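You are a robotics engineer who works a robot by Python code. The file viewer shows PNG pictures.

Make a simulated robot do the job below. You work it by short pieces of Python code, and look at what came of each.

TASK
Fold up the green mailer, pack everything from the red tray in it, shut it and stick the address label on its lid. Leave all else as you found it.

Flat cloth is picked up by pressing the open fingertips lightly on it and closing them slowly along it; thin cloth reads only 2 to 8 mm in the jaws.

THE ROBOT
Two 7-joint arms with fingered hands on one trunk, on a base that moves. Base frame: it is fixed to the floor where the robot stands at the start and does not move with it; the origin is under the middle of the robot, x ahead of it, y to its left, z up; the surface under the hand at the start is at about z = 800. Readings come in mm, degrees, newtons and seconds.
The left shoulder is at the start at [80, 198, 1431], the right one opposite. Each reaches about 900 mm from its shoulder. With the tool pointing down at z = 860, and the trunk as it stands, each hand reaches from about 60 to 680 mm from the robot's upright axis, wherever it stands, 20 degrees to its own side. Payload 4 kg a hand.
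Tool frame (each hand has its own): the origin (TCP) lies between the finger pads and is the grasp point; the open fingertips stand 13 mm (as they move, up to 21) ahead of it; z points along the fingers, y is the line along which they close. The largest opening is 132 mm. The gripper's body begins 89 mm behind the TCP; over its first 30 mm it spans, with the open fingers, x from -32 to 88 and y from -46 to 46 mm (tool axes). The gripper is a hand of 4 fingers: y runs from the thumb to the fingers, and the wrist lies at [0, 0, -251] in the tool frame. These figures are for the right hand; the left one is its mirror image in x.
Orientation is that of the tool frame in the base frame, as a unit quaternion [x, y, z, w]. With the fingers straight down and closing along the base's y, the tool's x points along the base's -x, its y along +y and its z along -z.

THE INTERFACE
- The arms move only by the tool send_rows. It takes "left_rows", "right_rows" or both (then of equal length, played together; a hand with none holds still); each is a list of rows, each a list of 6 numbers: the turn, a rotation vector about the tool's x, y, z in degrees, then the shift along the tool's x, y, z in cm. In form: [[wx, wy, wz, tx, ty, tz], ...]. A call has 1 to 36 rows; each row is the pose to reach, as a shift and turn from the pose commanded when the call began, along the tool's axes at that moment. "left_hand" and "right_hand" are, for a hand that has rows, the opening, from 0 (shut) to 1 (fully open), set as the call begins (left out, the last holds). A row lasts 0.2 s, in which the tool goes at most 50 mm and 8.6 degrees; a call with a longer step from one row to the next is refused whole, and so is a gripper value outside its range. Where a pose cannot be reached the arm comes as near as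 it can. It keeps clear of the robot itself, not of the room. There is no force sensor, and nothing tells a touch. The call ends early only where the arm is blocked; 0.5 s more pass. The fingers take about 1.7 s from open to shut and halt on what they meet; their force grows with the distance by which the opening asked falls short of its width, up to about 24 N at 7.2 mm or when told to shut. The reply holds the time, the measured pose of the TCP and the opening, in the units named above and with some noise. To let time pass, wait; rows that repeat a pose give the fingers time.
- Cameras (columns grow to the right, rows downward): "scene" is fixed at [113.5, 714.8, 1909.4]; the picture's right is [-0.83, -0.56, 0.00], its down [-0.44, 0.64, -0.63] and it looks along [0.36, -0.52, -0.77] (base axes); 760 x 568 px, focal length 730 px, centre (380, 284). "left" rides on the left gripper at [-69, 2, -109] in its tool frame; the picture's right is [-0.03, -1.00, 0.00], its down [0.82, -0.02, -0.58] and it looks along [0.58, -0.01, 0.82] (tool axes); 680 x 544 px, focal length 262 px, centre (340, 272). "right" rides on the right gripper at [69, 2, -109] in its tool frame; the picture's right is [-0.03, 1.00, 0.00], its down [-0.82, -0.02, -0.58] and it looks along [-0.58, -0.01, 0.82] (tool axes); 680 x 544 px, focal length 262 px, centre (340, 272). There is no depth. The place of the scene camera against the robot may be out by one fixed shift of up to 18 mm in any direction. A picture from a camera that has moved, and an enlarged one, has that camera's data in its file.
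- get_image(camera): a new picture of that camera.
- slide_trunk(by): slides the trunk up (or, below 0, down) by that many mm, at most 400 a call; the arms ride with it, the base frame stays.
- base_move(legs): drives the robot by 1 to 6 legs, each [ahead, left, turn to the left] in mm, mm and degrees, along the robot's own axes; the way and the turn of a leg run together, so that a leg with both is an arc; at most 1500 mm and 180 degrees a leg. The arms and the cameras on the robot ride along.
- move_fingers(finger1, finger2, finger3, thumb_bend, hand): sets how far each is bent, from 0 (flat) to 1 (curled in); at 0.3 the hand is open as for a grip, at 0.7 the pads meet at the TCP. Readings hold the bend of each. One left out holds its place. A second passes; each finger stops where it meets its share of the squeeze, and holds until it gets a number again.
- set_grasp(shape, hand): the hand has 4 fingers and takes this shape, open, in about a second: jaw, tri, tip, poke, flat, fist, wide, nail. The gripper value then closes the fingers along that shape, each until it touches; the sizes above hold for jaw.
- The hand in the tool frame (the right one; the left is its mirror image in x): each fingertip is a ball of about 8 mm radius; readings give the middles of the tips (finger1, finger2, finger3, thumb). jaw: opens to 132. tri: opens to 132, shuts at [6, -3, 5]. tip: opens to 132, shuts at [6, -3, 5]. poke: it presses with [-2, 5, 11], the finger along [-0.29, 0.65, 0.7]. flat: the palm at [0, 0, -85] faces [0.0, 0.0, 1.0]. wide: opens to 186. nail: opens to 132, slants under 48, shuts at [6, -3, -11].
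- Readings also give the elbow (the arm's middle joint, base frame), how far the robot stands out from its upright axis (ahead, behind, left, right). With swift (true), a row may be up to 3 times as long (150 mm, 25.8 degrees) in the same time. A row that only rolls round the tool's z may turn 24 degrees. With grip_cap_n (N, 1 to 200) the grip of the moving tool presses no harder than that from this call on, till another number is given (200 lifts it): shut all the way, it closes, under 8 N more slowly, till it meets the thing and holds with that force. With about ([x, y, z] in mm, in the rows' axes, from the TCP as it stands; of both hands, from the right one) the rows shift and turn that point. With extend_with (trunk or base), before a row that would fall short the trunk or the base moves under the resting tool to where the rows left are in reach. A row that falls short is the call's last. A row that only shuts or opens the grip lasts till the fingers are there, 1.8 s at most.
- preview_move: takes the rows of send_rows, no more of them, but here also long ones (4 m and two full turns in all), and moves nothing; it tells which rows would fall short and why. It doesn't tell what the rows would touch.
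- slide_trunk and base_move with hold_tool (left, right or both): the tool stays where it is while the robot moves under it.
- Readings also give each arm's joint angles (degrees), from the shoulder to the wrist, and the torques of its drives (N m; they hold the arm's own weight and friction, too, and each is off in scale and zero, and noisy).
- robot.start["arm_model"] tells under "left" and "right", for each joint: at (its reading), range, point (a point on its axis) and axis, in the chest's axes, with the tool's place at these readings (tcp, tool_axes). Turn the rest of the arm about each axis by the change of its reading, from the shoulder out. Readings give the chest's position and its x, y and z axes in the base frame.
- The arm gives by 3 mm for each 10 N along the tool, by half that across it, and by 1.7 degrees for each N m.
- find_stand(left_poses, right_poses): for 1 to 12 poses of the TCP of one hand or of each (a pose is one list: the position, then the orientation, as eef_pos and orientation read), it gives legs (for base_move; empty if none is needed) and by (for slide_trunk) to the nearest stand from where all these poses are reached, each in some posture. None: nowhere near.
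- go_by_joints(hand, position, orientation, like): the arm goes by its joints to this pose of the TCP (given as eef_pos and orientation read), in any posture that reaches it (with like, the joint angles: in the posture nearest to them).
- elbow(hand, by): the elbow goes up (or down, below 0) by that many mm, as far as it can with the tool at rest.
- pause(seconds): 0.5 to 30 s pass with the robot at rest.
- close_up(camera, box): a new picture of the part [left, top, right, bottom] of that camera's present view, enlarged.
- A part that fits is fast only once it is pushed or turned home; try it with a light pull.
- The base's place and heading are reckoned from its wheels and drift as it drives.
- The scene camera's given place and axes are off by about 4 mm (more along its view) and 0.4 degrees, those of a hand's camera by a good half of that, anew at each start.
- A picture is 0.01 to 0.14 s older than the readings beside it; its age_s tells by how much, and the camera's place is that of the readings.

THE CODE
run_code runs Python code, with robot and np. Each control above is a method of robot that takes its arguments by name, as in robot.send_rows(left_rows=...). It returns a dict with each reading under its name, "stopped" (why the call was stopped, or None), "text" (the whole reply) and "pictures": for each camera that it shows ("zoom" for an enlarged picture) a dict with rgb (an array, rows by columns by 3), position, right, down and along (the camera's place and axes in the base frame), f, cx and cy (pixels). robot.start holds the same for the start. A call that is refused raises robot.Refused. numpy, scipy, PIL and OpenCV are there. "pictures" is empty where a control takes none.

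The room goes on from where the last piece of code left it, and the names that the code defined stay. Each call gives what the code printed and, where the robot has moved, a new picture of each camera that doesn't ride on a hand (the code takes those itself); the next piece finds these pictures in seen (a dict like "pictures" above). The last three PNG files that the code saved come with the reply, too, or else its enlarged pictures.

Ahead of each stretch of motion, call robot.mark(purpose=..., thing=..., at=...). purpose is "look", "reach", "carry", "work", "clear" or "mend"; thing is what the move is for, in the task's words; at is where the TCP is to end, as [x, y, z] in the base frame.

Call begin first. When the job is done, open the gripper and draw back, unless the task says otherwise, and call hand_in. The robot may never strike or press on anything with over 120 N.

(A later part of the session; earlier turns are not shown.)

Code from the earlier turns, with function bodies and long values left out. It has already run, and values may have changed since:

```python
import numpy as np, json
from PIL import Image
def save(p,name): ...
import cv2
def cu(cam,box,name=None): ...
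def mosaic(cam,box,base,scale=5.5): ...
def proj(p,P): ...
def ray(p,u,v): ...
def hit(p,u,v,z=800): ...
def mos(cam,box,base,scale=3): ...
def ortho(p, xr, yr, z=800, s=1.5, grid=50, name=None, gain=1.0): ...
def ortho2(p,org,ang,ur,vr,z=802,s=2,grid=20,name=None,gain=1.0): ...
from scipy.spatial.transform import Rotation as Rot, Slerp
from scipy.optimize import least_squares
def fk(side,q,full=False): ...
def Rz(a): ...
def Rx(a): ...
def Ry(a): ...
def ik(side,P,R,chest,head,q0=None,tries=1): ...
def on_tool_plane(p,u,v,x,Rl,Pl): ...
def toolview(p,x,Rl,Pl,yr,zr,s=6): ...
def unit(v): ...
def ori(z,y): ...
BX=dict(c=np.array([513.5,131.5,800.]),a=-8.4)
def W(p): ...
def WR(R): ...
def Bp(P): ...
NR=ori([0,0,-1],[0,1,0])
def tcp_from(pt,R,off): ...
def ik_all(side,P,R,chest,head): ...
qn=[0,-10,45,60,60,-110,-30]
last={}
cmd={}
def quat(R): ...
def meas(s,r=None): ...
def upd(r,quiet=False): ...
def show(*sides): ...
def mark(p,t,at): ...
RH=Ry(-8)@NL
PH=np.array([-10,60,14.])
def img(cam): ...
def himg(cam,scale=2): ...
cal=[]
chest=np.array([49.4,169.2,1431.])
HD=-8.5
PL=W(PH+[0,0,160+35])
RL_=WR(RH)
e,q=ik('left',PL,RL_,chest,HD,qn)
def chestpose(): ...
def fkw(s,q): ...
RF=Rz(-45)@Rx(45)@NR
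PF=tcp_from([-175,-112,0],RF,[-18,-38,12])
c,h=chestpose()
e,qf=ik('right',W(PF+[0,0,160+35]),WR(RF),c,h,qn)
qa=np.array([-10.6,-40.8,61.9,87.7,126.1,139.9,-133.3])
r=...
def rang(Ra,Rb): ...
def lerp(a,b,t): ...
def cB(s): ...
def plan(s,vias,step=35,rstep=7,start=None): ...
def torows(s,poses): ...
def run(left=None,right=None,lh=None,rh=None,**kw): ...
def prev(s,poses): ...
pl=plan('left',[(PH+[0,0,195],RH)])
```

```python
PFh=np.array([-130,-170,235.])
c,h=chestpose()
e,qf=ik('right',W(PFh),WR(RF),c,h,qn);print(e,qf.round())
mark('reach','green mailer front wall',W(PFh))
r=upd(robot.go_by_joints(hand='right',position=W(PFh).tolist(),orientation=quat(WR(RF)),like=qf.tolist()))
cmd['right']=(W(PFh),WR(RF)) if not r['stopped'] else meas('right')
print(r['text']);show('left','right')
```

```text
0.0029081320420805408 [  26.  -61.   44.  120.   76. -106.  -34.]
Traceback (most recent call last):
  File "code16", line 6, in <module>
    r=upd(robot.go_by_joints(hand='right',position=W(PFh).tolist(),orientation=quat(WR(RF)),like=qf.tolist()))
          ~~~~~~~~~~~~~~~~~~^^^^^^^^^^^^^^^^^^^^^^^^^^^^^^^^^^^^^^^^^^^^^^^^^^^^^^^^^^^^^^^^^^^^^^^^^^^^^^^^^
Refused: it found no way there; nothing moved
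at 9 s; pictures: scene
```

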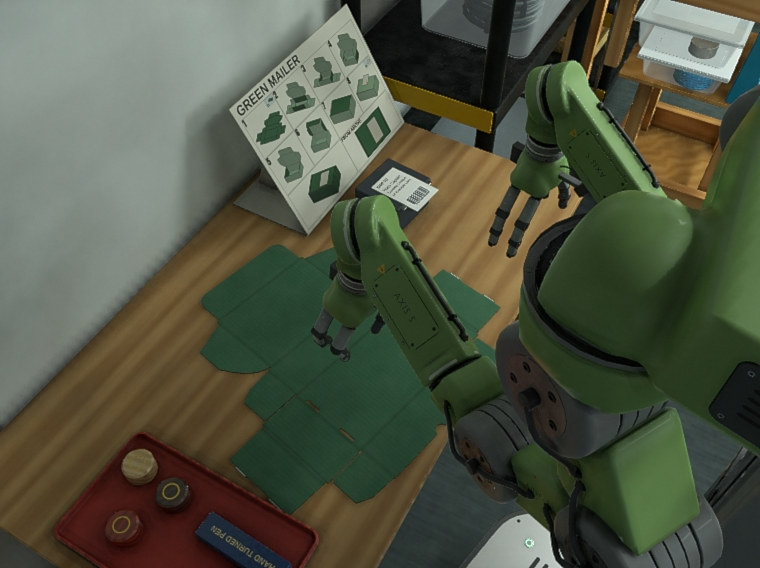

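```python
prev('right',[(PF+[0,0,195],RF)])
cands=[]
for p,R in [([-100,-190,250],RF),([-70,-200,250],RF),([-70,-230,280],RF),([-40,-230,260],Rz(-45)@Rx(30)@NR),([-60,-260,240],NR),([0,-250,250],RF),([0,-280,240],NR)]:
    p=np.array(p,float)
    e,qf=ik('right',W(p),WR(R),c,h,qn)
    try:
        mark('reach','green mailer front wall',W(p))
        r=upd(robot.go_by_joints(hand='right',position=W(p).tolist(),orientation=quat(WR(R)),like=qf.tolist()))
        cmd['right']=(W(p),WR(R)) if not r['stopped'] else meas('right')
        print(p,r['text']);show('left','right');break
    except robot.Refused as ex: print(p,qf.round(),ex)
```

```text
right hand would fall short: row 1 (row 1: joint 4, 5 at its end (1 is at the shoulder); short by 59.0 mm and 17.0 degrees; another posture of the arm reaches the last pose; with extend_with the robot looks for a place from which the rows are in reach)
right fingertips at the last pose, as now bent (base frame): [[363.0, 120.0, 1078.0], [384.0, 91.0, 1078.0], [300.0, 28.0, 974.0], [279.0, 57.0, 974.0]]
[-100. -190.  250.] [  28.  -56.   51.  114.   79. -112.  -28.] it found no way there; nothing moved
[ -70. -200.  250.] [  26.  -51.   54.  108.   79. -113.  -26.] it found no way there; nothing moved
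[ -70. -230.  280.] [  33.  -51.   62.  104.   88. -124.  -22.] it found no way there; nothing moved
[ -40. -230.  260.] [  19.  -45.   69.   93.   72. -127.   -9.] it found no way there; nothing moved
[ -60. -260.  240.] clock: 15.8
left_eef_pos: [511.4, 192.7, 1008.7]
left_orientation: [0.995, -0.073, 0.068, 0.006]
left_width: 49.8
left_shape: jaw
left_bend: [0.55, 0.55, 0.55, 0.55]
left_fingertips: [[-18.4, 32.8, 5.1], [18.1, 32.9, 4.8], [17.6, -33.4, 4.9], [-17.6, -33.6, 4.9]]
left_joint angles: [-16.7, -36.6, 85.9, 56.8, 39.8, -121.9, -31.6]
left_joint torques: [0.24, 7.37, 11.08, 6.84, -0.1, 0.07, 0.0]
left_elbow: [202.7, 328.7, 1206.8]
right_eef_pos: [417.6, -118.2, 1039.3]
right_orientation: [0.074, 0.997, -0.001, -0.001]
right_width: 132.0
right_shape: jaw
right_bend: [0.3, 0.3, 0.3, 0.3]
right_fingertips: [[18.5, 74.6, 4.9], [-18.0, 73.6, 5.4], [-17.7, -73.7, 5.7], [17.8, -74.3, 5.5]]
right_joint angles: [4.6, -40.2, 84.0, 70.3, 62.6, -151.3, -32.0]
right_joint torques: [-0.04, 5.9, 11.27, 6.53, -0.05, 0.08, 0.11]
right_elbow: [130.5, -49.9, 1199.9]
trunk travel left (down, up): [-837.0, 3.0]
robot x, y, heading: [42.7, 169.7, -8.5]
stands out: [484.0, 275.0, 294.0, 308.0]
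chest position: [48.6, 165.1, 1424.6]
chest axes: [[0.9888, -0.149, -0.0012], [0.149, 0.9888, 0.0002], [0.0012, -0.0004, 1.0]]
left B [-11.   60.2 208.7] w 49.8  err(box) [-1.   0.2 -0.3] rot [-0.1  0.2 -0. ] q [-17, -37, 86, 57, 40, -122, -32]
right B [ -58.4 -261.   239.3] w 132.0  err(box) [ 1.6 -1.  -0.7] rot [-0.1  0.1 -0.1] q [5, -40, 84, 70, 63, -151, -32]
at 16 s; pictures: scene
```

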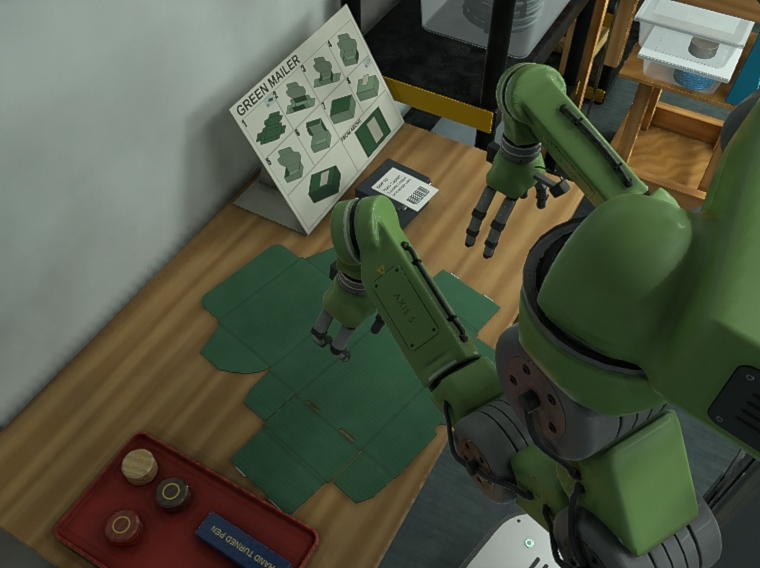

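```python
def trunk(by,**kw):
    c0=last['chest position'][2]
    r=upd(robot.slide_trunk(by=by,**kw))
    if 'hold_tool' not in kw:
        for s in cmd:
            cmd[s]=(cmd[s][0]+[0,0,by],cmd[s][1])
    show('left','right');print(last['chest position']);return r
mark('reach','green mailer',W(PH))
trunk(-155)
TH=np.array([18,-38,5.]); F3=np.array([-18,-38,5.])
print(RF@TH,RF@F3)
PF=tcp_from([-170,-108,6],RF,F3)
pr=plan('right',[(PF+[-15,-30,40],RF),(PF,RF,20)])
prev('right',pr)
```

```text
left B [-12.   59.5  53.6] w 49.8  err(box) [-2.  -0.5 -0.4] rot [-0.1  0.1  0. ] q [-17, -36, 85, 57, 40, -121, -32]
right B [ -59.6 -260.2   85.8] w 132.0  err(box) [ 0.4 -0.2  0.8] rot [-0.1  0.1 -0.1] q [4, -39, 81, 72, 63, -152, -31]
[49.4, 165.8, 1274.5]
[-29.22792206  -3.77207794 -30.40559159] [ -3.77207794 -29.22792206 -30.40559159]
right hand would fall short: row 3, 4, 7, 8, 9, 10, 11, 12 (row 3: the arm would meet the robot's body; short by 16.0 mm and 5.0 degrees; another posture of the arm reaches the last pose; with extend_with the robot looks for a place from which the rows are in reach)
right fingertips at the last pose, as now bent (base frame): [[372.0, 126.0, 885.0], [393.0, 97.0, 885.0], [309.0, 34.0, 781.0], [288.0, 63.0, 781.0]]
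at 18 s; pictures: scene
```

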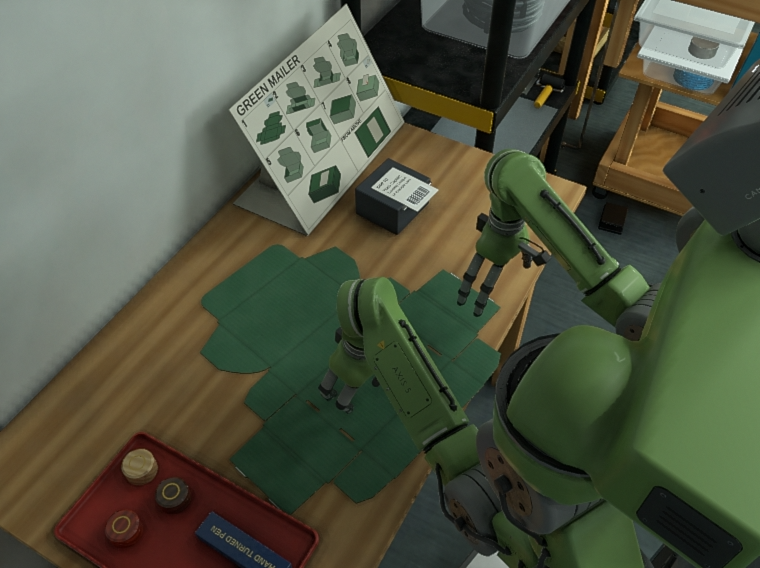

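```python
def ok(s,poses):
    k=max(1,int(np.ceil(len(poses)/36)))
    ps=poses[::-1][::k][::-1]
    t=robot.preview_move(**{s+'_rows':torows(s,ps)})['text']
    return t.split('\n')[0][:170]
for yaw in (-30,-45,-60,-75,-90):
    for lean in (15,25,35,45):
        R=Rz(yaw)@Rx(lean)@NR
        P=tcp_from([-165,-105,-3],R,F3)
        print(yaw,lean,ok('right',plan('right',[(P+[30,0,50],R),(P,R)])))
```

```text
-30 15 every row is in reach
-30 25 every row is in reach
-30 35 every row is in reach
-30 45 every row is in reach
-45 15 every row is in reach
-45 25 every row is in reach
-45 35 every row is in reach
-45 45 every row is in reach
-60 15 every row is in reach
-60 25 every row is in reach
-60 35 every row is in reach
-60 45 every row is in reach
-75 15 every row is in reach
-75 25 every row is in reach
-75 35 every row is in reach
-75 45 every row is in reach
-90 15 every row is in reach
-90 25 every row is in reach
-90 35 every row is in reach
-90 45 every row is in reach
at 18 s; pictures: scene
```

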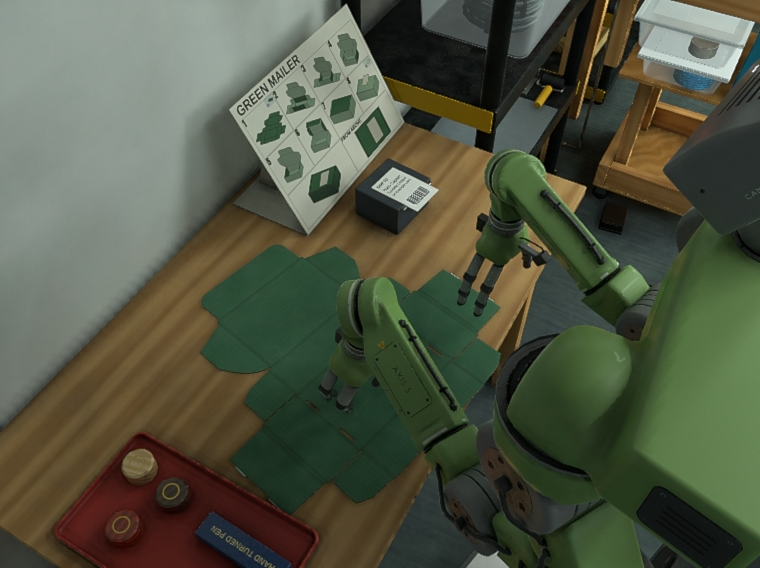

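```python
RF=Rz(-55)@Rx(42)@NR
PF=tcp_from([-168,-107,-2],RF,F3)
pr=plan('right',[(PF+[25,0,50],RF),(PF+[-3,0,22],RF,20),(PF,RF,12)])
pl=plan('left',[(PH+[0,0,10],RH,12),(PH,RH,3)])
print(ok('right',pr))
tq0=last['left_joint torques']
mark('reach','green mailer front wall',W(PF))
run(left=pl,right=pr,rh=60/132)
print(tq0,last['left_joint torques'],last['left_fingertips'],last['right_fingertips'])
save(img('left'),'l.png');save(img('right'),'r.png')
```

```text
every row is in reach
left joints allow a turn about the tool's z of: [140.0, -210.0]
right joints allow a turn about the tool's z of: [160.0, -180.0]
left B [-10.9  61.1  19.9] w 49.6  err(box) [-0.9  1.1  5.9] rot [-0.3  0.2 -0. ] q [-16, -35, 82, 55, 36, -115, -36]
right B [-158.4  -77.    27.8] w 59.7  err(box) [-0.4  1.   0.7] rot [-0.  -0.   0.2] q [-33, -66, 38, 120, 18, -59, 13]
[0.03, 7.5, 11.43, 6.72, -0.18, 0.2, -0.03] [-0.4, 2.69, 5.61, 2.94, 0.32, 0.35, 0.04] [[-17.1, 32.0, 5.1], [18.1, 32.9, 4.8], [17.6, -33.4, 4.9], [-17.6, -33.6, 4.9]] [[18.1, 37.7, 5.0], [-18.1, 38.3, 4.4], [-17.5, -37.5, 5.4], [18.2, -38.1, 5.9]]
at 22 s; pictures: scene, l.png, r.png
```

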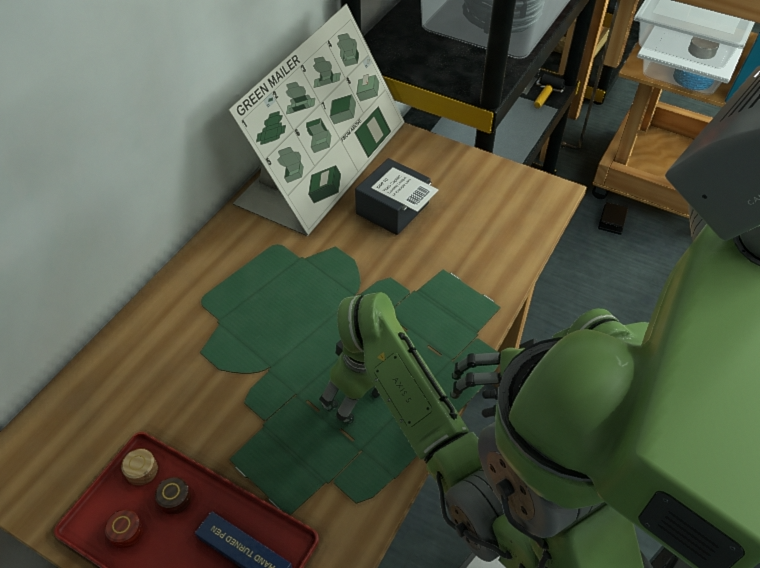

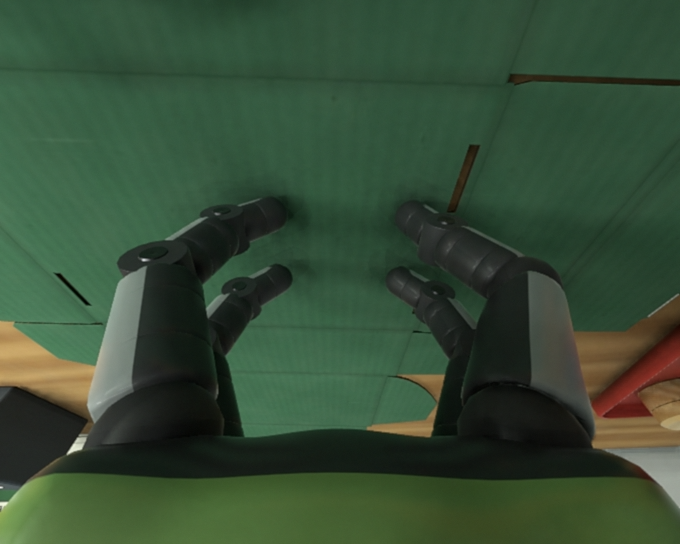

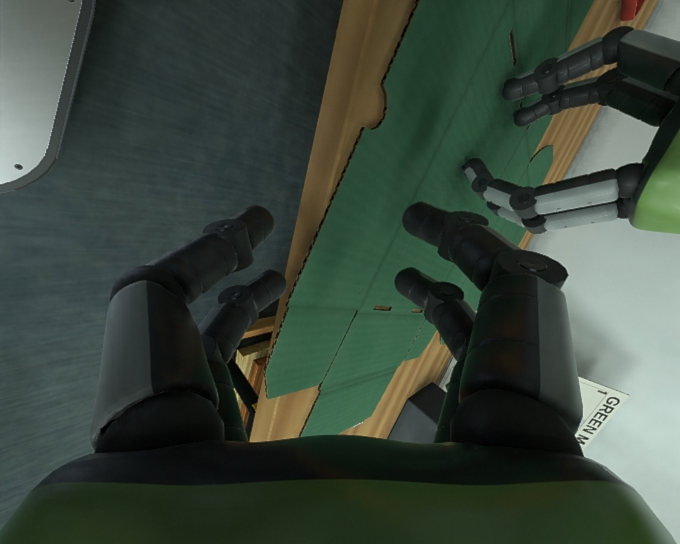

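```python
pR=img('right');Pr,Rr=meas('right')
zz=mos('right',[60,150,620,460],pR,3)
Image.fromarray(np.clip(toolview(zz,24,Rr,Pr,(-100,100),(-110,30),6).astype(float)*1.8,0,255).astype(np.uint8)).save('c.png')
z1=cu('right',[455,140,565,240]);Image.fromarray(np.clip(z1['rgb']*1.8,0,255).astype(np.uint8)).save('a.png')
z2=cu('right',[490,50,590,140]);Image.fromarray(np.clip(z2['rgb']*1.8,0,255).astype(np.uint8)).save('b.png')
```

```text
at 22 s; pictures: c.png, a.png, b.png
```

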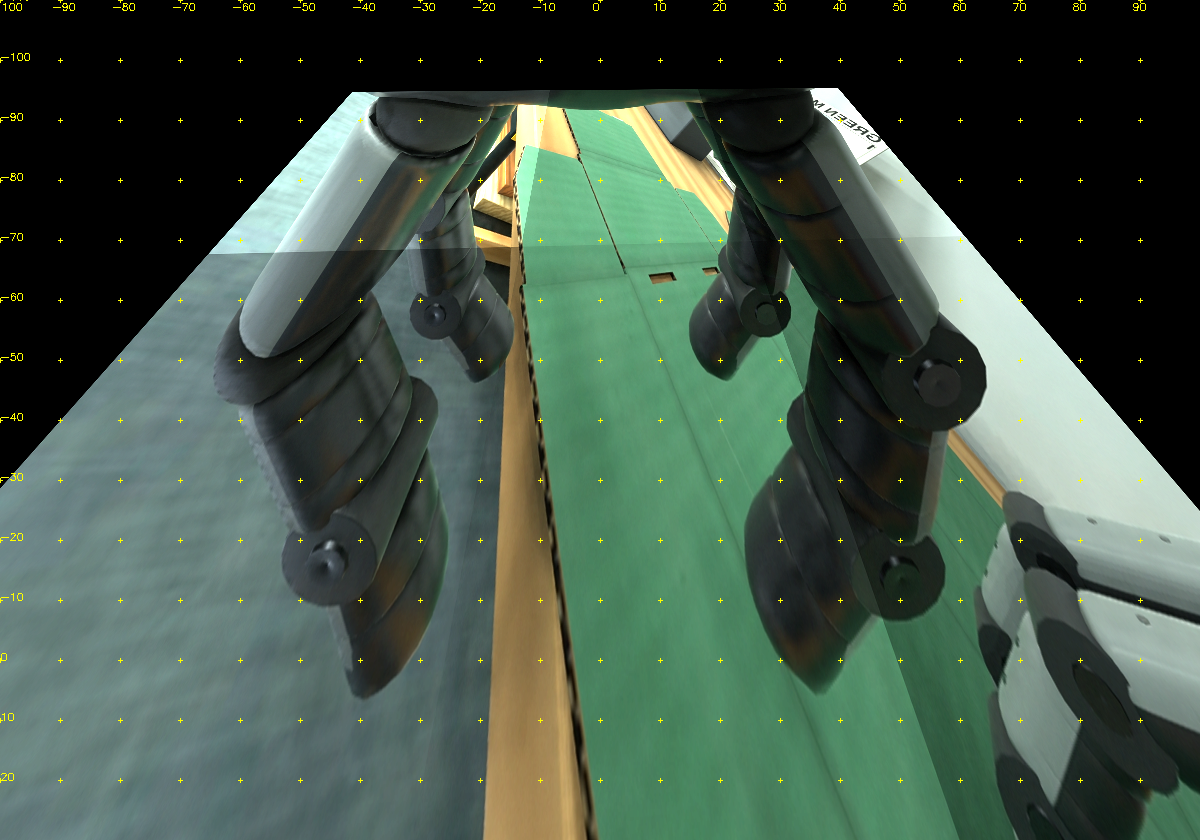

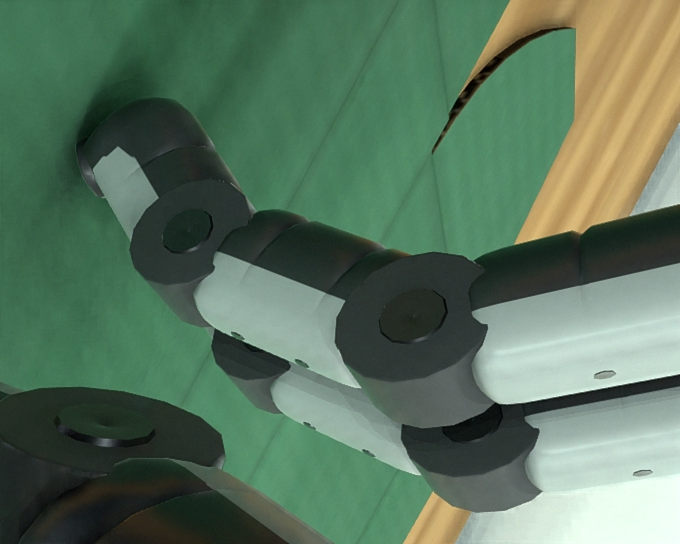

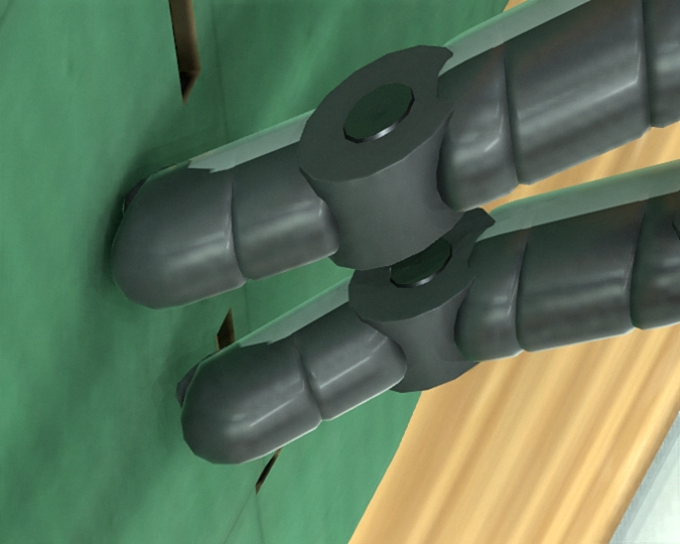

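```python
def fwp(phi,r,v=-107): return np.array([-77.3-r*np.cos(np.radians(phi)),v,2+r*np.sin(np.radians(phi))])
pts=[np.array([-164,-107,-7.]),np.array([-153.5,-107,-6])]+[fwp(*a) for a in [(5,73),(15,69),(30,65),(45,62),(60,60),(75,60),(90,60),(102,60)]]
vias=[(tcp_from(p,RF,F3),RF,7 if i<4 else 12) for i,p in enumerate(pts)]
pr=plan('right',vias)
print(ok('right',pr),len(pr))
mark('work','green mailer front wall',W(vias[-1][0]))
run(right=pr)
show('left')
pl_=img('left');pr_=img('right');save(pl_,'l.png');save(pr_,'r.png')
```

```text
every row is in reach 15
right joints allow a turn about the tool's z of: [170.0, -180.0]
right B [-54.8 -78.5  90.2] w 59.1  err(box) [-0.1 -0.6  0.4] rot [-0.1  0.1 -0.1] q [-17, -52, 52, 111, 38, -86, 7]
left B [-10.6  59.5  21.6] w 51.5  err(box) [-0.6 -0.5  7.6] rot [-0.4 -0.1  0.1] q [-16, -36, 84, 54, 36, -114, -36]
at 26 s; pictures: scene, l.png, r.png
```

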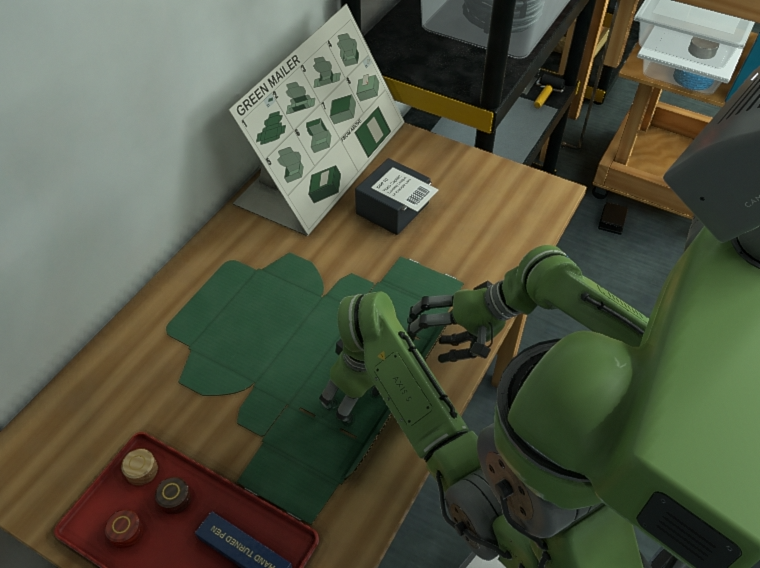

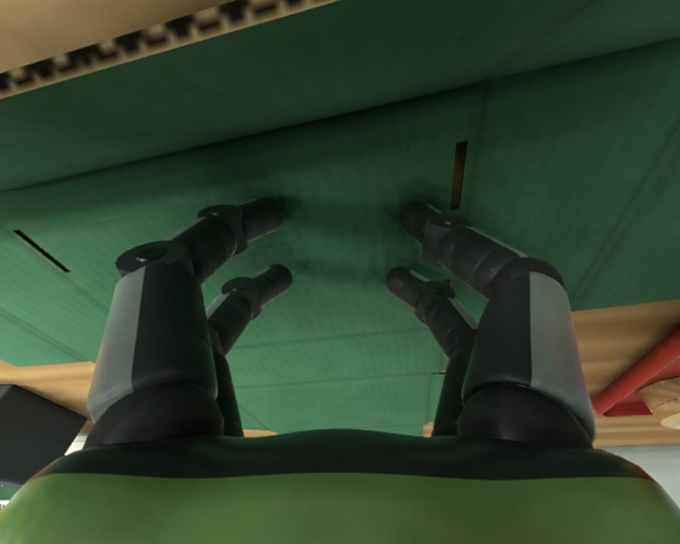

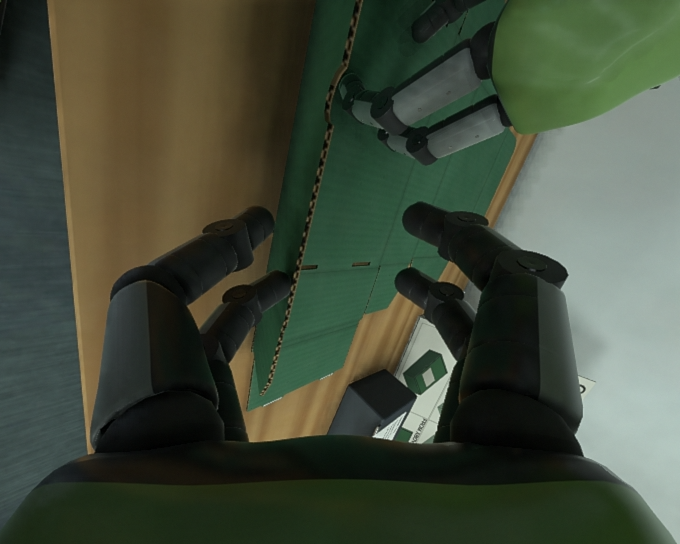

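```python
SH=np.array([2,-13.7,0.])
def scn(box=None,scale=3):
    p=img('scene')
    if box is not None: p=mos('scene',box,p,scale)
    p=dict(p);p['position']=p['position']+SH;return p
def T(R=np.eye(3),t=(0,0,0)):
    M=np.eye(4);M[:3,:3]=R;M[:3,3]=t;return M
def hinge(pt,axis,ang):
    R=Rot.from_rotvec(np.radians(ang)*np.array(axis,float)).as_matrix();pt=np.array(pt,float)
    return T(R,pt-R@pt)
A0=dict(f=0,b=0,lid=0,tuck=0,efr=0,efl=0,ebr=0,ebl=0,sr=0,sl=0,tr=0,tl=0,ir=0,il=0,wr=0,wl=0)
HZ=1.2
def panels(A):
    o={}
    def add(n,M,pts):
        P=np.array([[u,v,HZ,1] for u,v in pts]);o[n]=(P@M.T)[:,:3]
    I=np.eye(4)
    add('floor',I,[(-77.3,-121.5),(77.3,-121.5),(77.3,121.5),(-77.3,121.5)])
    Mf=hinge([-77.3,0,HZ],[0,1,0],A['f']);Mb=hinge([77.3,0,HZ],[0,-1,0],A['b'])
    add('f',Mf,[(-77.3,-118.3),(-77.3,118.3),(-152.7,118.3),(-152.7,11),(-145,8),(-142,0),(-145,-8),(-152.7,-11),(-152.7,-118.3)])
    add('b',Mb,[(77.3,-118.3),(77.3,118.3),(152.7,118.3),(152.7,-118.3)])
    Ml=Mb@hinge([152.7,0,HZ],[0,-1,0],A['lid']);Mt=Ml@hinge([303.5,0,HZ],[0,-1,0],A['tuck'])
    add('lid',Ml,[(152.7,-110.5),(152.7,110.5),(303.5,110.5),(303.5,-110.5)])
    add('tuck',Mt,[(303.5,-106),(303.5,106),(351,106),(366.5,99.5),(373,84),(373,-84),(366.5,-99.5),(351,-106)])
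    for s,c in((-1,'r'),(1,'l')):
        ear=[(80.3,118.3),(80.3,187),(84.5,191),(135,191),(147,166),(150.5,118.3)]
        add('ef'+c,Mf@hinge([0,118.3*s,HZ],[s,0,0],A['ef'+c]),[(-u,v*s) for u,v in ear])
        add('eb'+c,Mb@hinge([0,118.3*s,HZ],[s,0,0],A['eb'+c]),[(u,v*s) for u,v in ear])
        Ms=hinge([0,121.5*s,HZ],[s,0,0],A['s'+c]);Mt_=Ms@hinge([0,197*s,HZ],[s,0,0],A['t'+c]);Mi=Mt_@hinge([0,203.3*s,HZ],[s,0,0],A['i'+c])
        add('s'+c,Ms,[(-78.5,121.5*s),(78.5,121.5*s),(78.5,197*s),(-78.5,197*s)])
        add('t'+c,Mt_,[(-74.5,197*s),(74.5,197*s),(74.5,203.3*s),(-74.5,203.3*s)])
        add('i'+c,Mi,[(u,v*s) for u,v in[(-74.5,203.3),(74.5,203.3),(71,277.3),(55,277.3),(53,280),(29,280),(27,277.3),(-27,277.3),(-29,280),(-53,280),(-55,277.3),(-71,277.3)]])
        add('w'+c,Ml@hinge([0,110.5*s,HZ],[s,0,0],A['w'+c]),[(u,v*s) for u,v in[(155,110.5),(157,122),(162,133),(172,146),(192,162),(219,177),(274,177),(297,110.5)]])
        for k in(-1,1): add('slot'+c+str(k),I,[(25.5*k,112.7*s),(57*k,112.7*s),(57*k,117.3*s),(25.5*k,117.3*s)])
    return o
def overlay(p,A,name=None,gain=1.5,bx=None,crop=None,only=None):
    bx=bx or BX
    im=np.ascontiguousarray(np.clip(p['rgb'].astype(float)*gain,0,255).astype(np.uint8))
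    for n,P in panels(A).items():
        if only and n not in only: continue
        Pw=bx['c']+P@Rz(bx['a']).T
        for i in range(len(Pw)):
            seg=np.linspace(Pw[i],Pw[(i+1)%len(Pw)],12)
            seg=seg[(seg-p['position'])@p['along']>10]
            if len(seg)>1: cv2.polylines(im,[np.round((proj(p,seg)-0.5)*8).astype(np.int32)],False,(255,60,255),1,cv2.LINE_AA,3)
    if crop: im=im[crop[1]:crop[3],crop[0]:crop[2]]
    if name: Image.fromarray(im).save(name)
    return im
sp=scn([130,220,520,540],4)
_=ortho2(sp,BX['c'],0,(-220,420),(-350,380),s=2,name='o_s.png',gain=2)
```

```text
at 26 s; pictures: o_s.png
```

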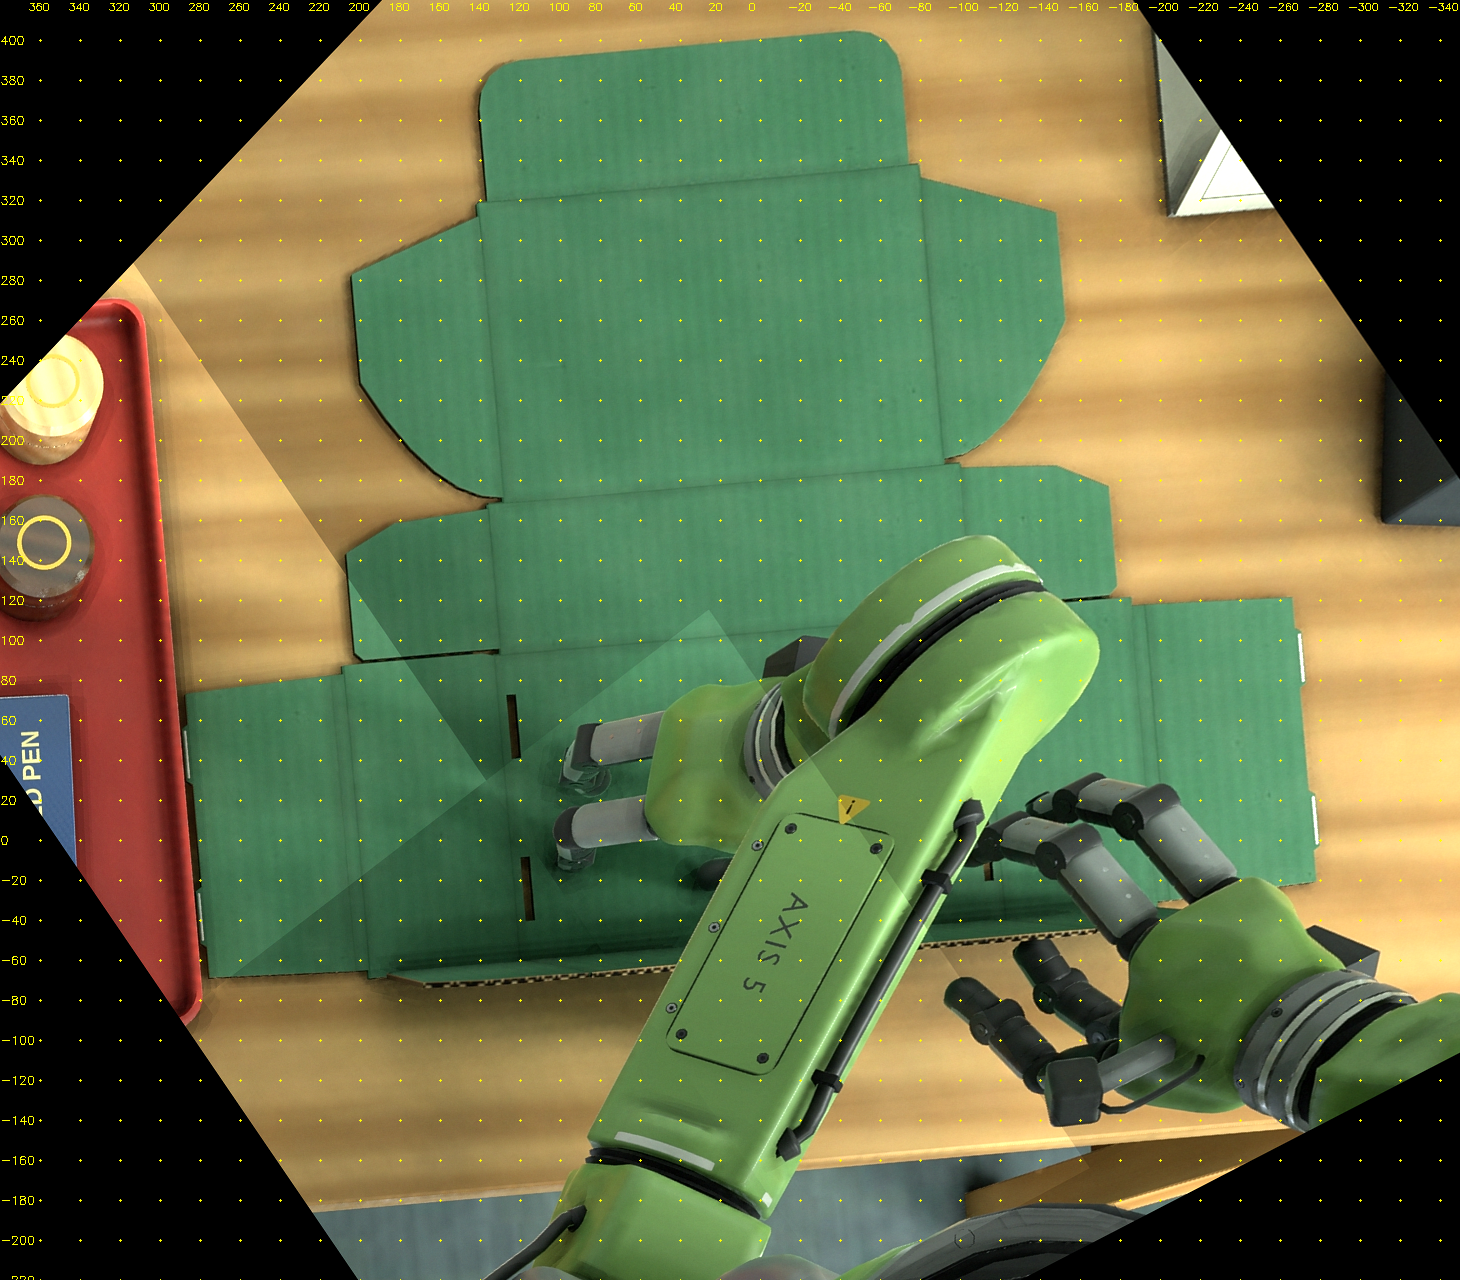

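```python
def fit(obs,A,free,bx=None,verbose=True):
    """obs: (picture, panel, vertex i or (i,j) edge, (u,v))"""
    bx=bx or BX
    def unpack(x):
        a=dict(A);b=dict(c=bx['c'].copy(),a=bx['a'])
        for k,v in zip(free,x):
            if k=='x': b['c'][0]=v
            elif k=='y': b['c'][1]=v
            elif k=='z': b['c'][2]=v
            elif k=='a': b['a']=v
            else: a[k]=v
        return a,b
    def f(x):
        a,b=unpack(x);P=panels(a);out=[]
        for p,n,i,uv in obs:
            Q=b['c']+P[n]@Rz(b['a']).T;d=ray(p,*uv);o=p['position']
            if isinstance(i,tuple):
                nn=unit(np.cross(d,Q[i[1]]-Q[i[0]]));out.append((Q[i[0]]-o)@nn)
            else:
                e=Q[i]-o;e=e-d*(e@d);out+= [e@p['right'],e@p['down']]
        return np.array(out)
    x0=[bx['c'][0] if k=='x' else bx['c'][1] if k=='y' else bx['c'][2] if k=='z' else bx['a'] if k=='a' else A[k] for k in free]
    s=least_squares(f,x0)
    if verbose: print(dict(zip(free,s.x.round(1).tolist())),'res',s.fun.round(1))
    return unpack(s.x)
BX=dict(c=np.array([540.8,137.3,800.]),a=4.7)
A=dict(A0,f=67)
A,_=fit([(pr_,'f',(7,8),(320,172)),(pr_,'f',(7,8),(300,262)),(pr_,'f',(2,3),(355,20)),(pl_,'f',(2,3),(150,45))],A,['f'])
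overlay(pr_,A,'r.png');overlay(pl_,A,'l.png');_=overlay(sp,A,'s.png')
```

```text
{'f': 67.3} res [ 0.6  0.5  1.2 -2.4]
at 26 s; pictures: r.png, l.png, s.png
```

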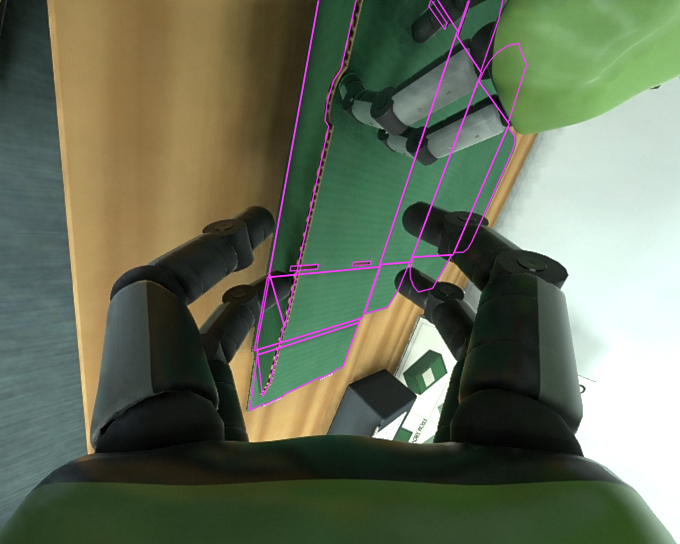

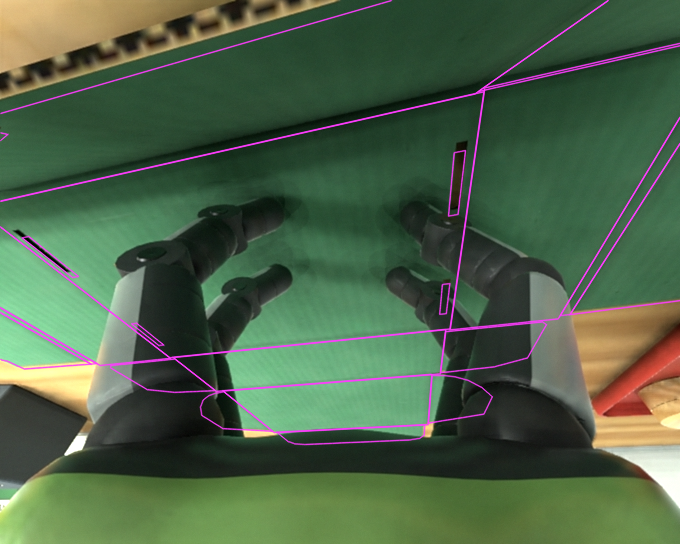

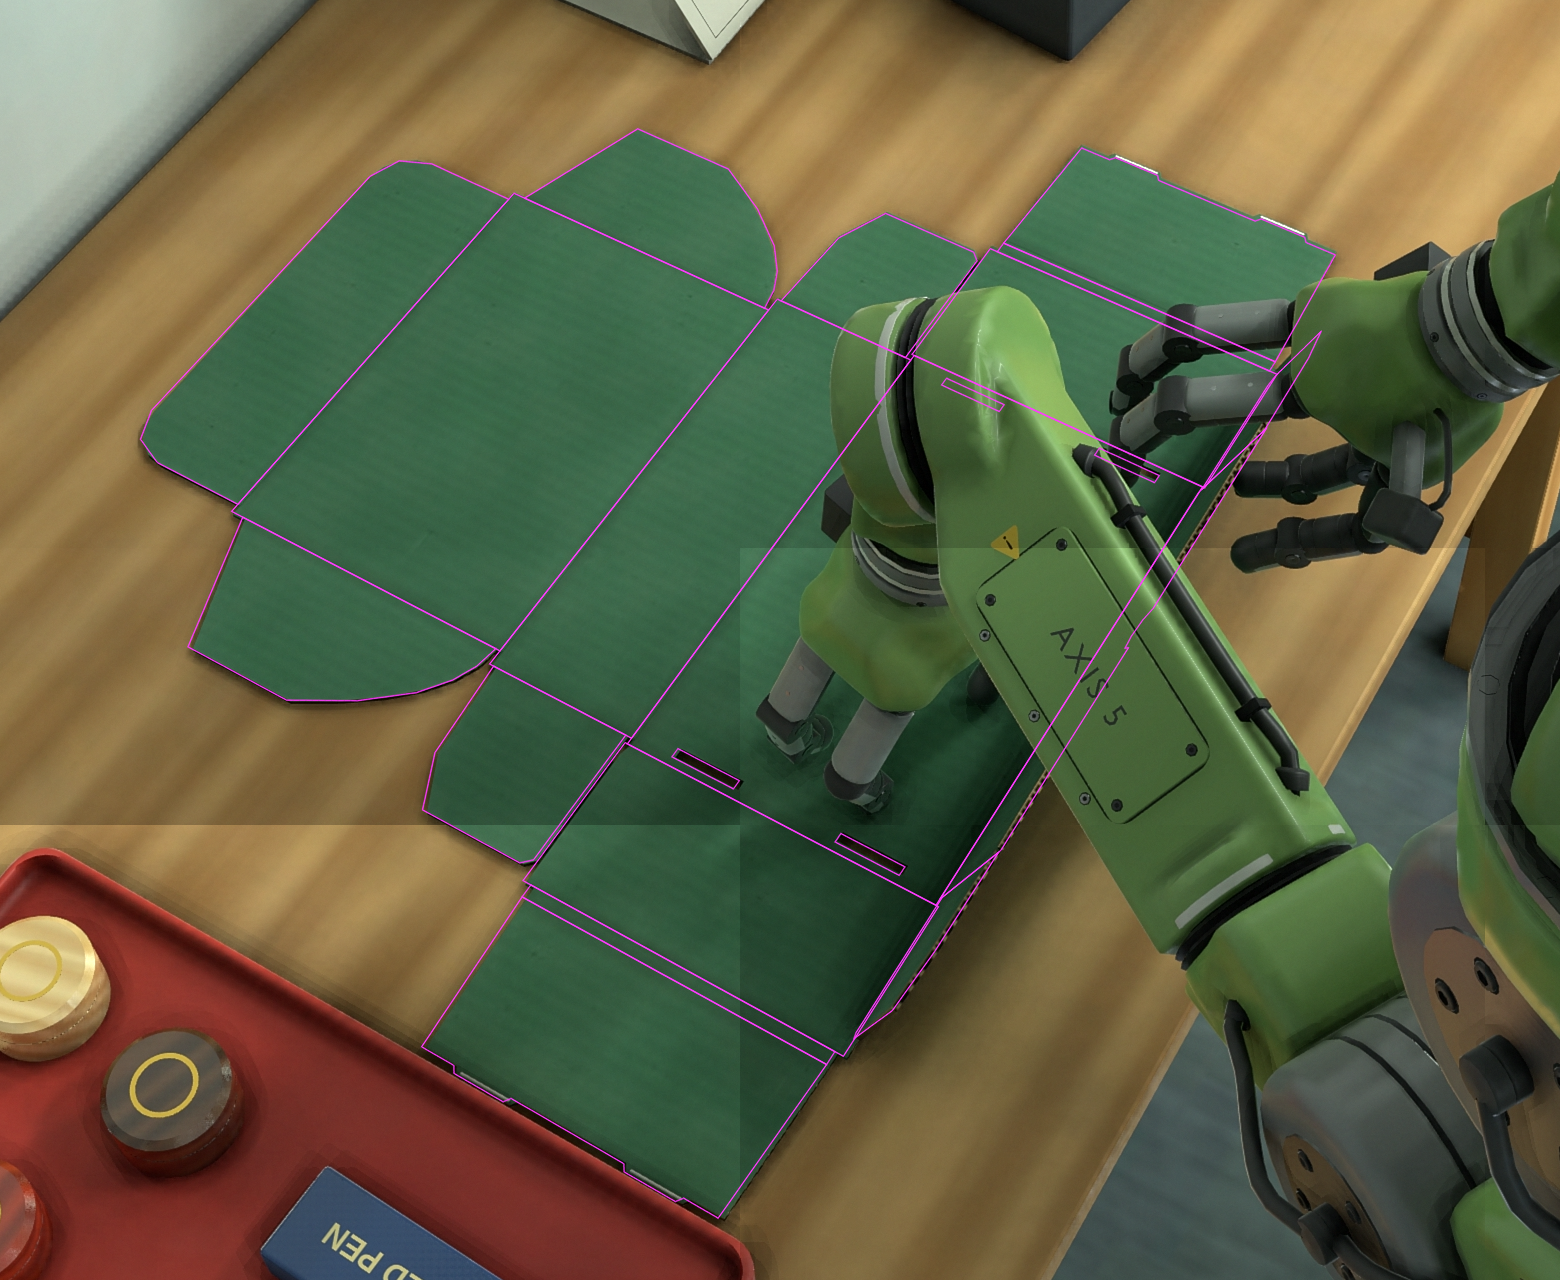

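```python
def fwpose(th,r=57,v=-85,yaw=12):
    t=np.radians(th);rad=np.array([-np.cos(t),0,np.sin(t)]);n=np.array([np.sin(t),0,np.cos(t)])
    z=-rad*np.cos(np.radians(yaw))+np.array([0,1,0])*np.sin(np.radians(yaw))
    return np.array([-77.3,v,HZ])+r*rad, ori(z,n)
print(cB('right'))
p1,R1=fwpose(56)
pm=lerp(cB('right'),(p1,R1),0.5)
pr=plan('right',[(pm[0]+[-6,0,2],pm[1]),(p1,R1)],step=20)
for p,R in pr: print((p+R@F3).round(),(p+R@TH).round())
print(ok('right',pr))
mark('mend','green mailer',W(p1))
run(right=pr)
pr_=img('right');_=overlay(pr_,dict(A,f=56),'r.png')
```

```text
(array([-98.68978001, -67.08011078,  89.83154321]), array([[-0.37298778,  0.68951671,  0.62084364],
       [ 0.92783625,  0.27718394,  0.24957754],
       [ 0.        ,  0.66913061, -0.74314483]]))
[-126.  -96.   48.] [-137.  -62.   50.]
[-133.  -99.   35.] [-141.  -64.   39.]
[-136. -102.   20.] [-140.  -66.   26.]
every row is in reach
right joints allow a turn about the tool's z of: [150.0, -200.0]
right B [-109.5  -84.3   48.2] w 59.6  err(box) [-0.3  0.7 -0.3] rot [ 0.1 -0.1 -0. ] q [-15, -52, 53, 106, 37, -87, 23]
at 27 s; pictures: scene, r.png
```

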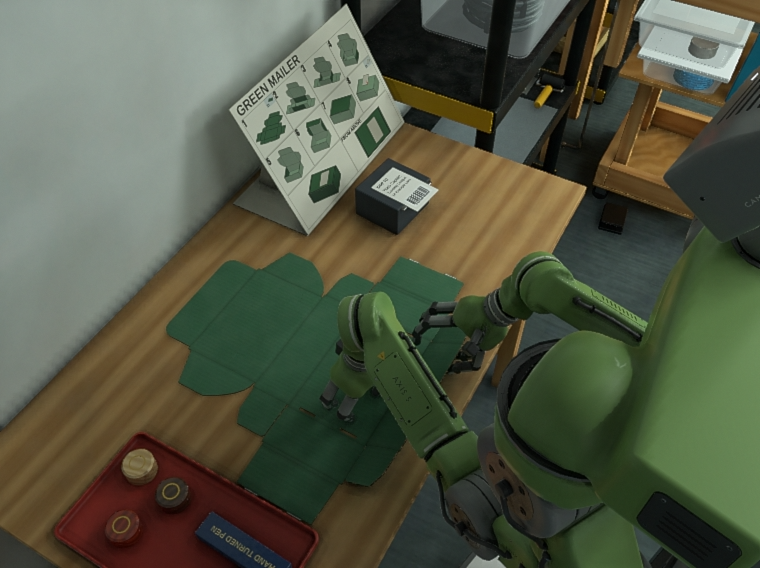

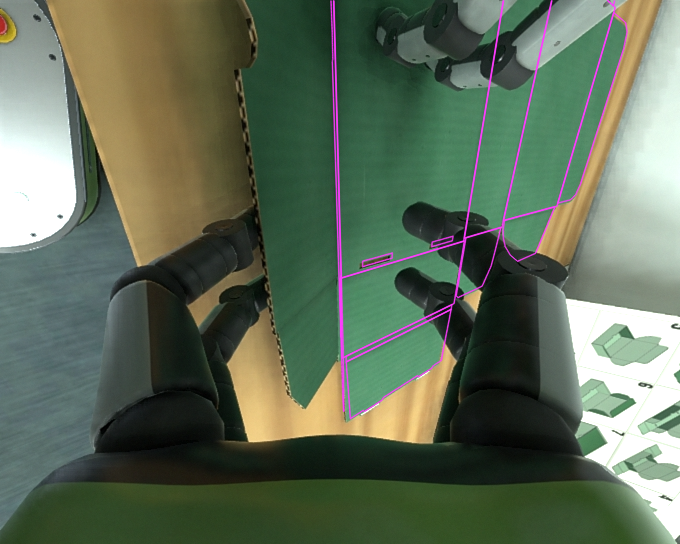

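```python
A,_=fit([(pr_,'f',(7,8),(250,160)),(pr_,'f',(7,8),(262,250)),(pr_,'f',(7,8),(240,80))],A,['f'])
z1=cu('right',[200,180,340,320]);Image.fromarray(np.clip(z1['rgb']*1.5,0,255).astype(np.uint8)).save('a.png')
_=overlay(pr_,A,'r.png')
print(last['right_fingertips'],last['right_joint torques'])
P,R=meas('right')
for t in last['right_fingertips']:
    q=Bp(P+R@np.array(t))-[-77.3,0,HZ];th=np.radians(A['f']);print(q.round(1),'dist to wall',(q@[np.sin(th),0,np.cos(th)]).round(1))
```

```text
{'f': 29.5} res [-0.  -0.6  0.6]
[[18.1, 37.7, 5.0], [-18.1, 38.3, 4.4], [-17.9, -37.4, 4.7], [18.2, -38.1, 5.9]] [-0.59, 0.7, 8.22, 7.83, 0.18, 0.57, 0.09]
[ -0.3 -65.6  67.3] dist to wall 58.4
[   4.  -101.1   61.8] dist to wall 55.8
[ -58.5 -100.8   19.1] dist to wall -12.1
[-62.6 -65.2  24. ] dist to wall -9.9
at 27 s; pictures: a.png, r.png
```

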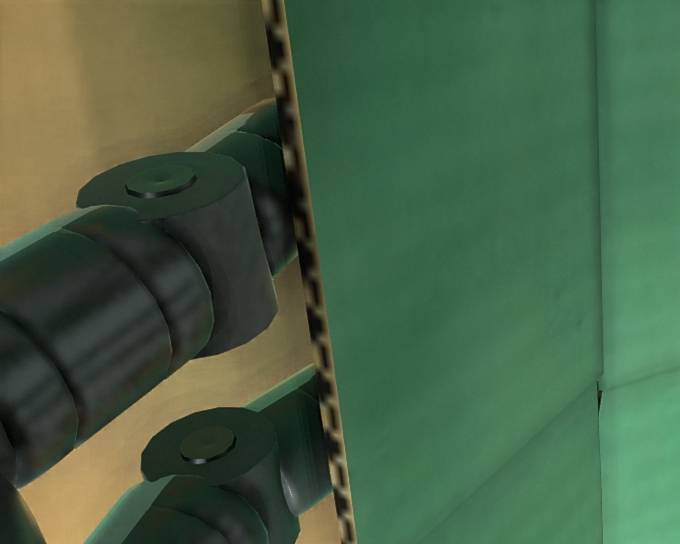

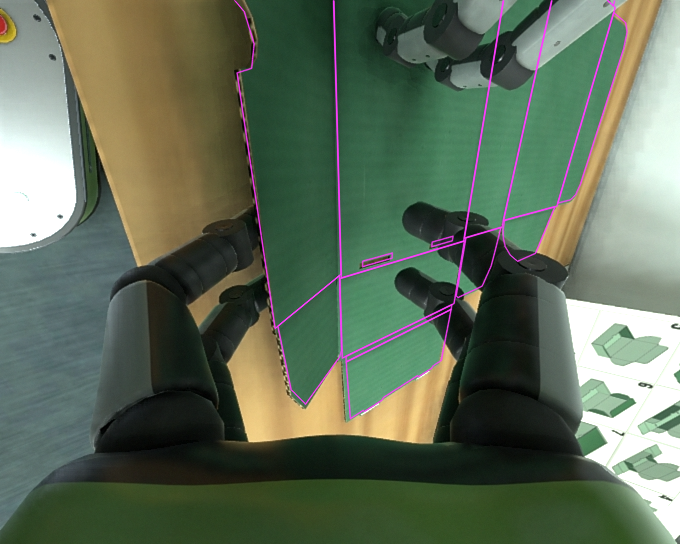

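```python
p1,_=fwpose(31,r=58,v=-85);_,R1=fwpose(40,yaw=15)
pr=plan('right',[(p1,R1)],step=7)
print(ok('right',pr),len(pr))
BN=dict(c=np.array([505,92,800.]),a=-5.0)
def fromframe(b,p,R): return Bp(b['c']+Rz(b['a'])@np.array(p,float)),Rz(b['a']-BX['a'])@R
drag=[fromframe(dict(c=BX['c']+(BN['c']-BX['c'])*t,a=BX['a']+(BN['a']-BX['a'])*t),p1,R1) for t in (0,0,0.08,0.25,0.5,0.75,0.92,1)]
print(ok('right',pr+drag))
mark('mend','green mailer',W(p1))
run(right=pr+[pr[-1]]*1,rh=0)
pr_=img('right');_=overlay(pr_,dict(A,f=31),'r.png')
```

```text
every row is in reach 4
every row is in reach
right joints allow a turn about the tool's z of: [180.0, -170.0]
right B [-126.2  -85.5   30.6] w 19.9  err(box) [ 0.8 -0.5 -0.5] rot [-0.2  0.2 -0.1] q [-10, -55, 35, 114, 38, -55, -4]
at 29 s; pictures: scene, r.png
```

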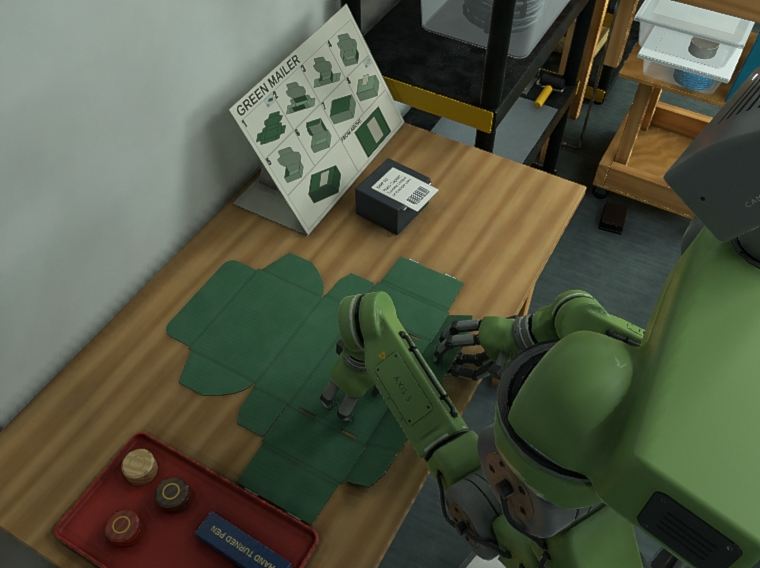

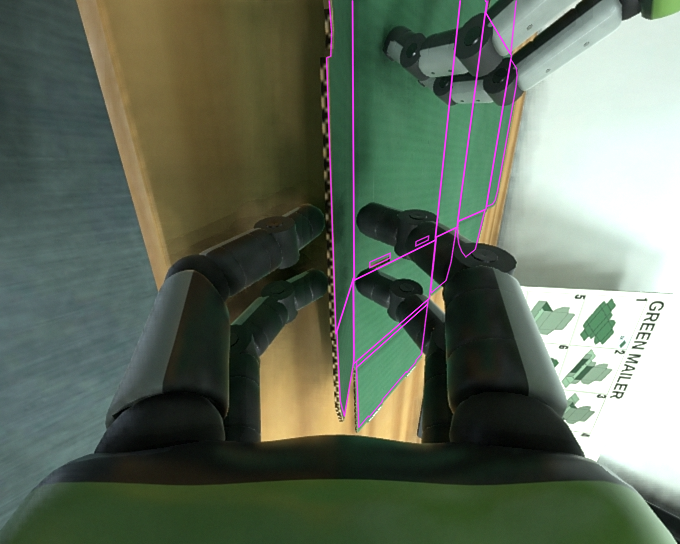

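```python
print(last['right_fingertips'],last['right_bend'])
pr_=img('right')
z1=cu('right',[260,180,420,320]);Image.fromarray(np.clip(z1['rgb']*1.8,0,255).astype(np.uint8)).save('a.png')
```

```text
[[17.9, 19.7, 5.5], [-18.2, 18.4, 5.4], [-17.8, -15.9, 5.0], [18.8, -18.3, 5.1]] [0.63, 0.63, 0.65, 0.64]
at 29 s; pictures: a.png
```

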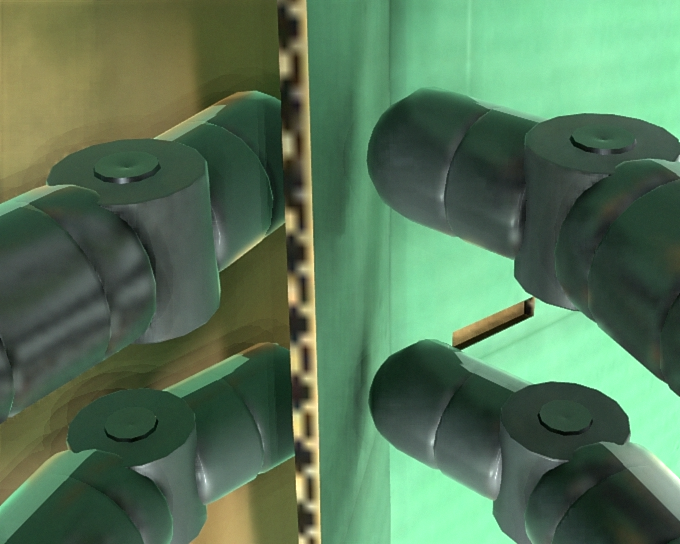

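```python
r=upd(robot.pause(seconds=0.5));print(r['right_width'],r['right_fingertips'],r['clock'])
```

```text
0.0 [[17.6, 7.1, 5.6], [-18.0, 7.0, 5.2], [-19.3, -5.7, 4.9], [17.7, -7.5, 5.0]] 29.6
at 30 s; pictures: scene
```

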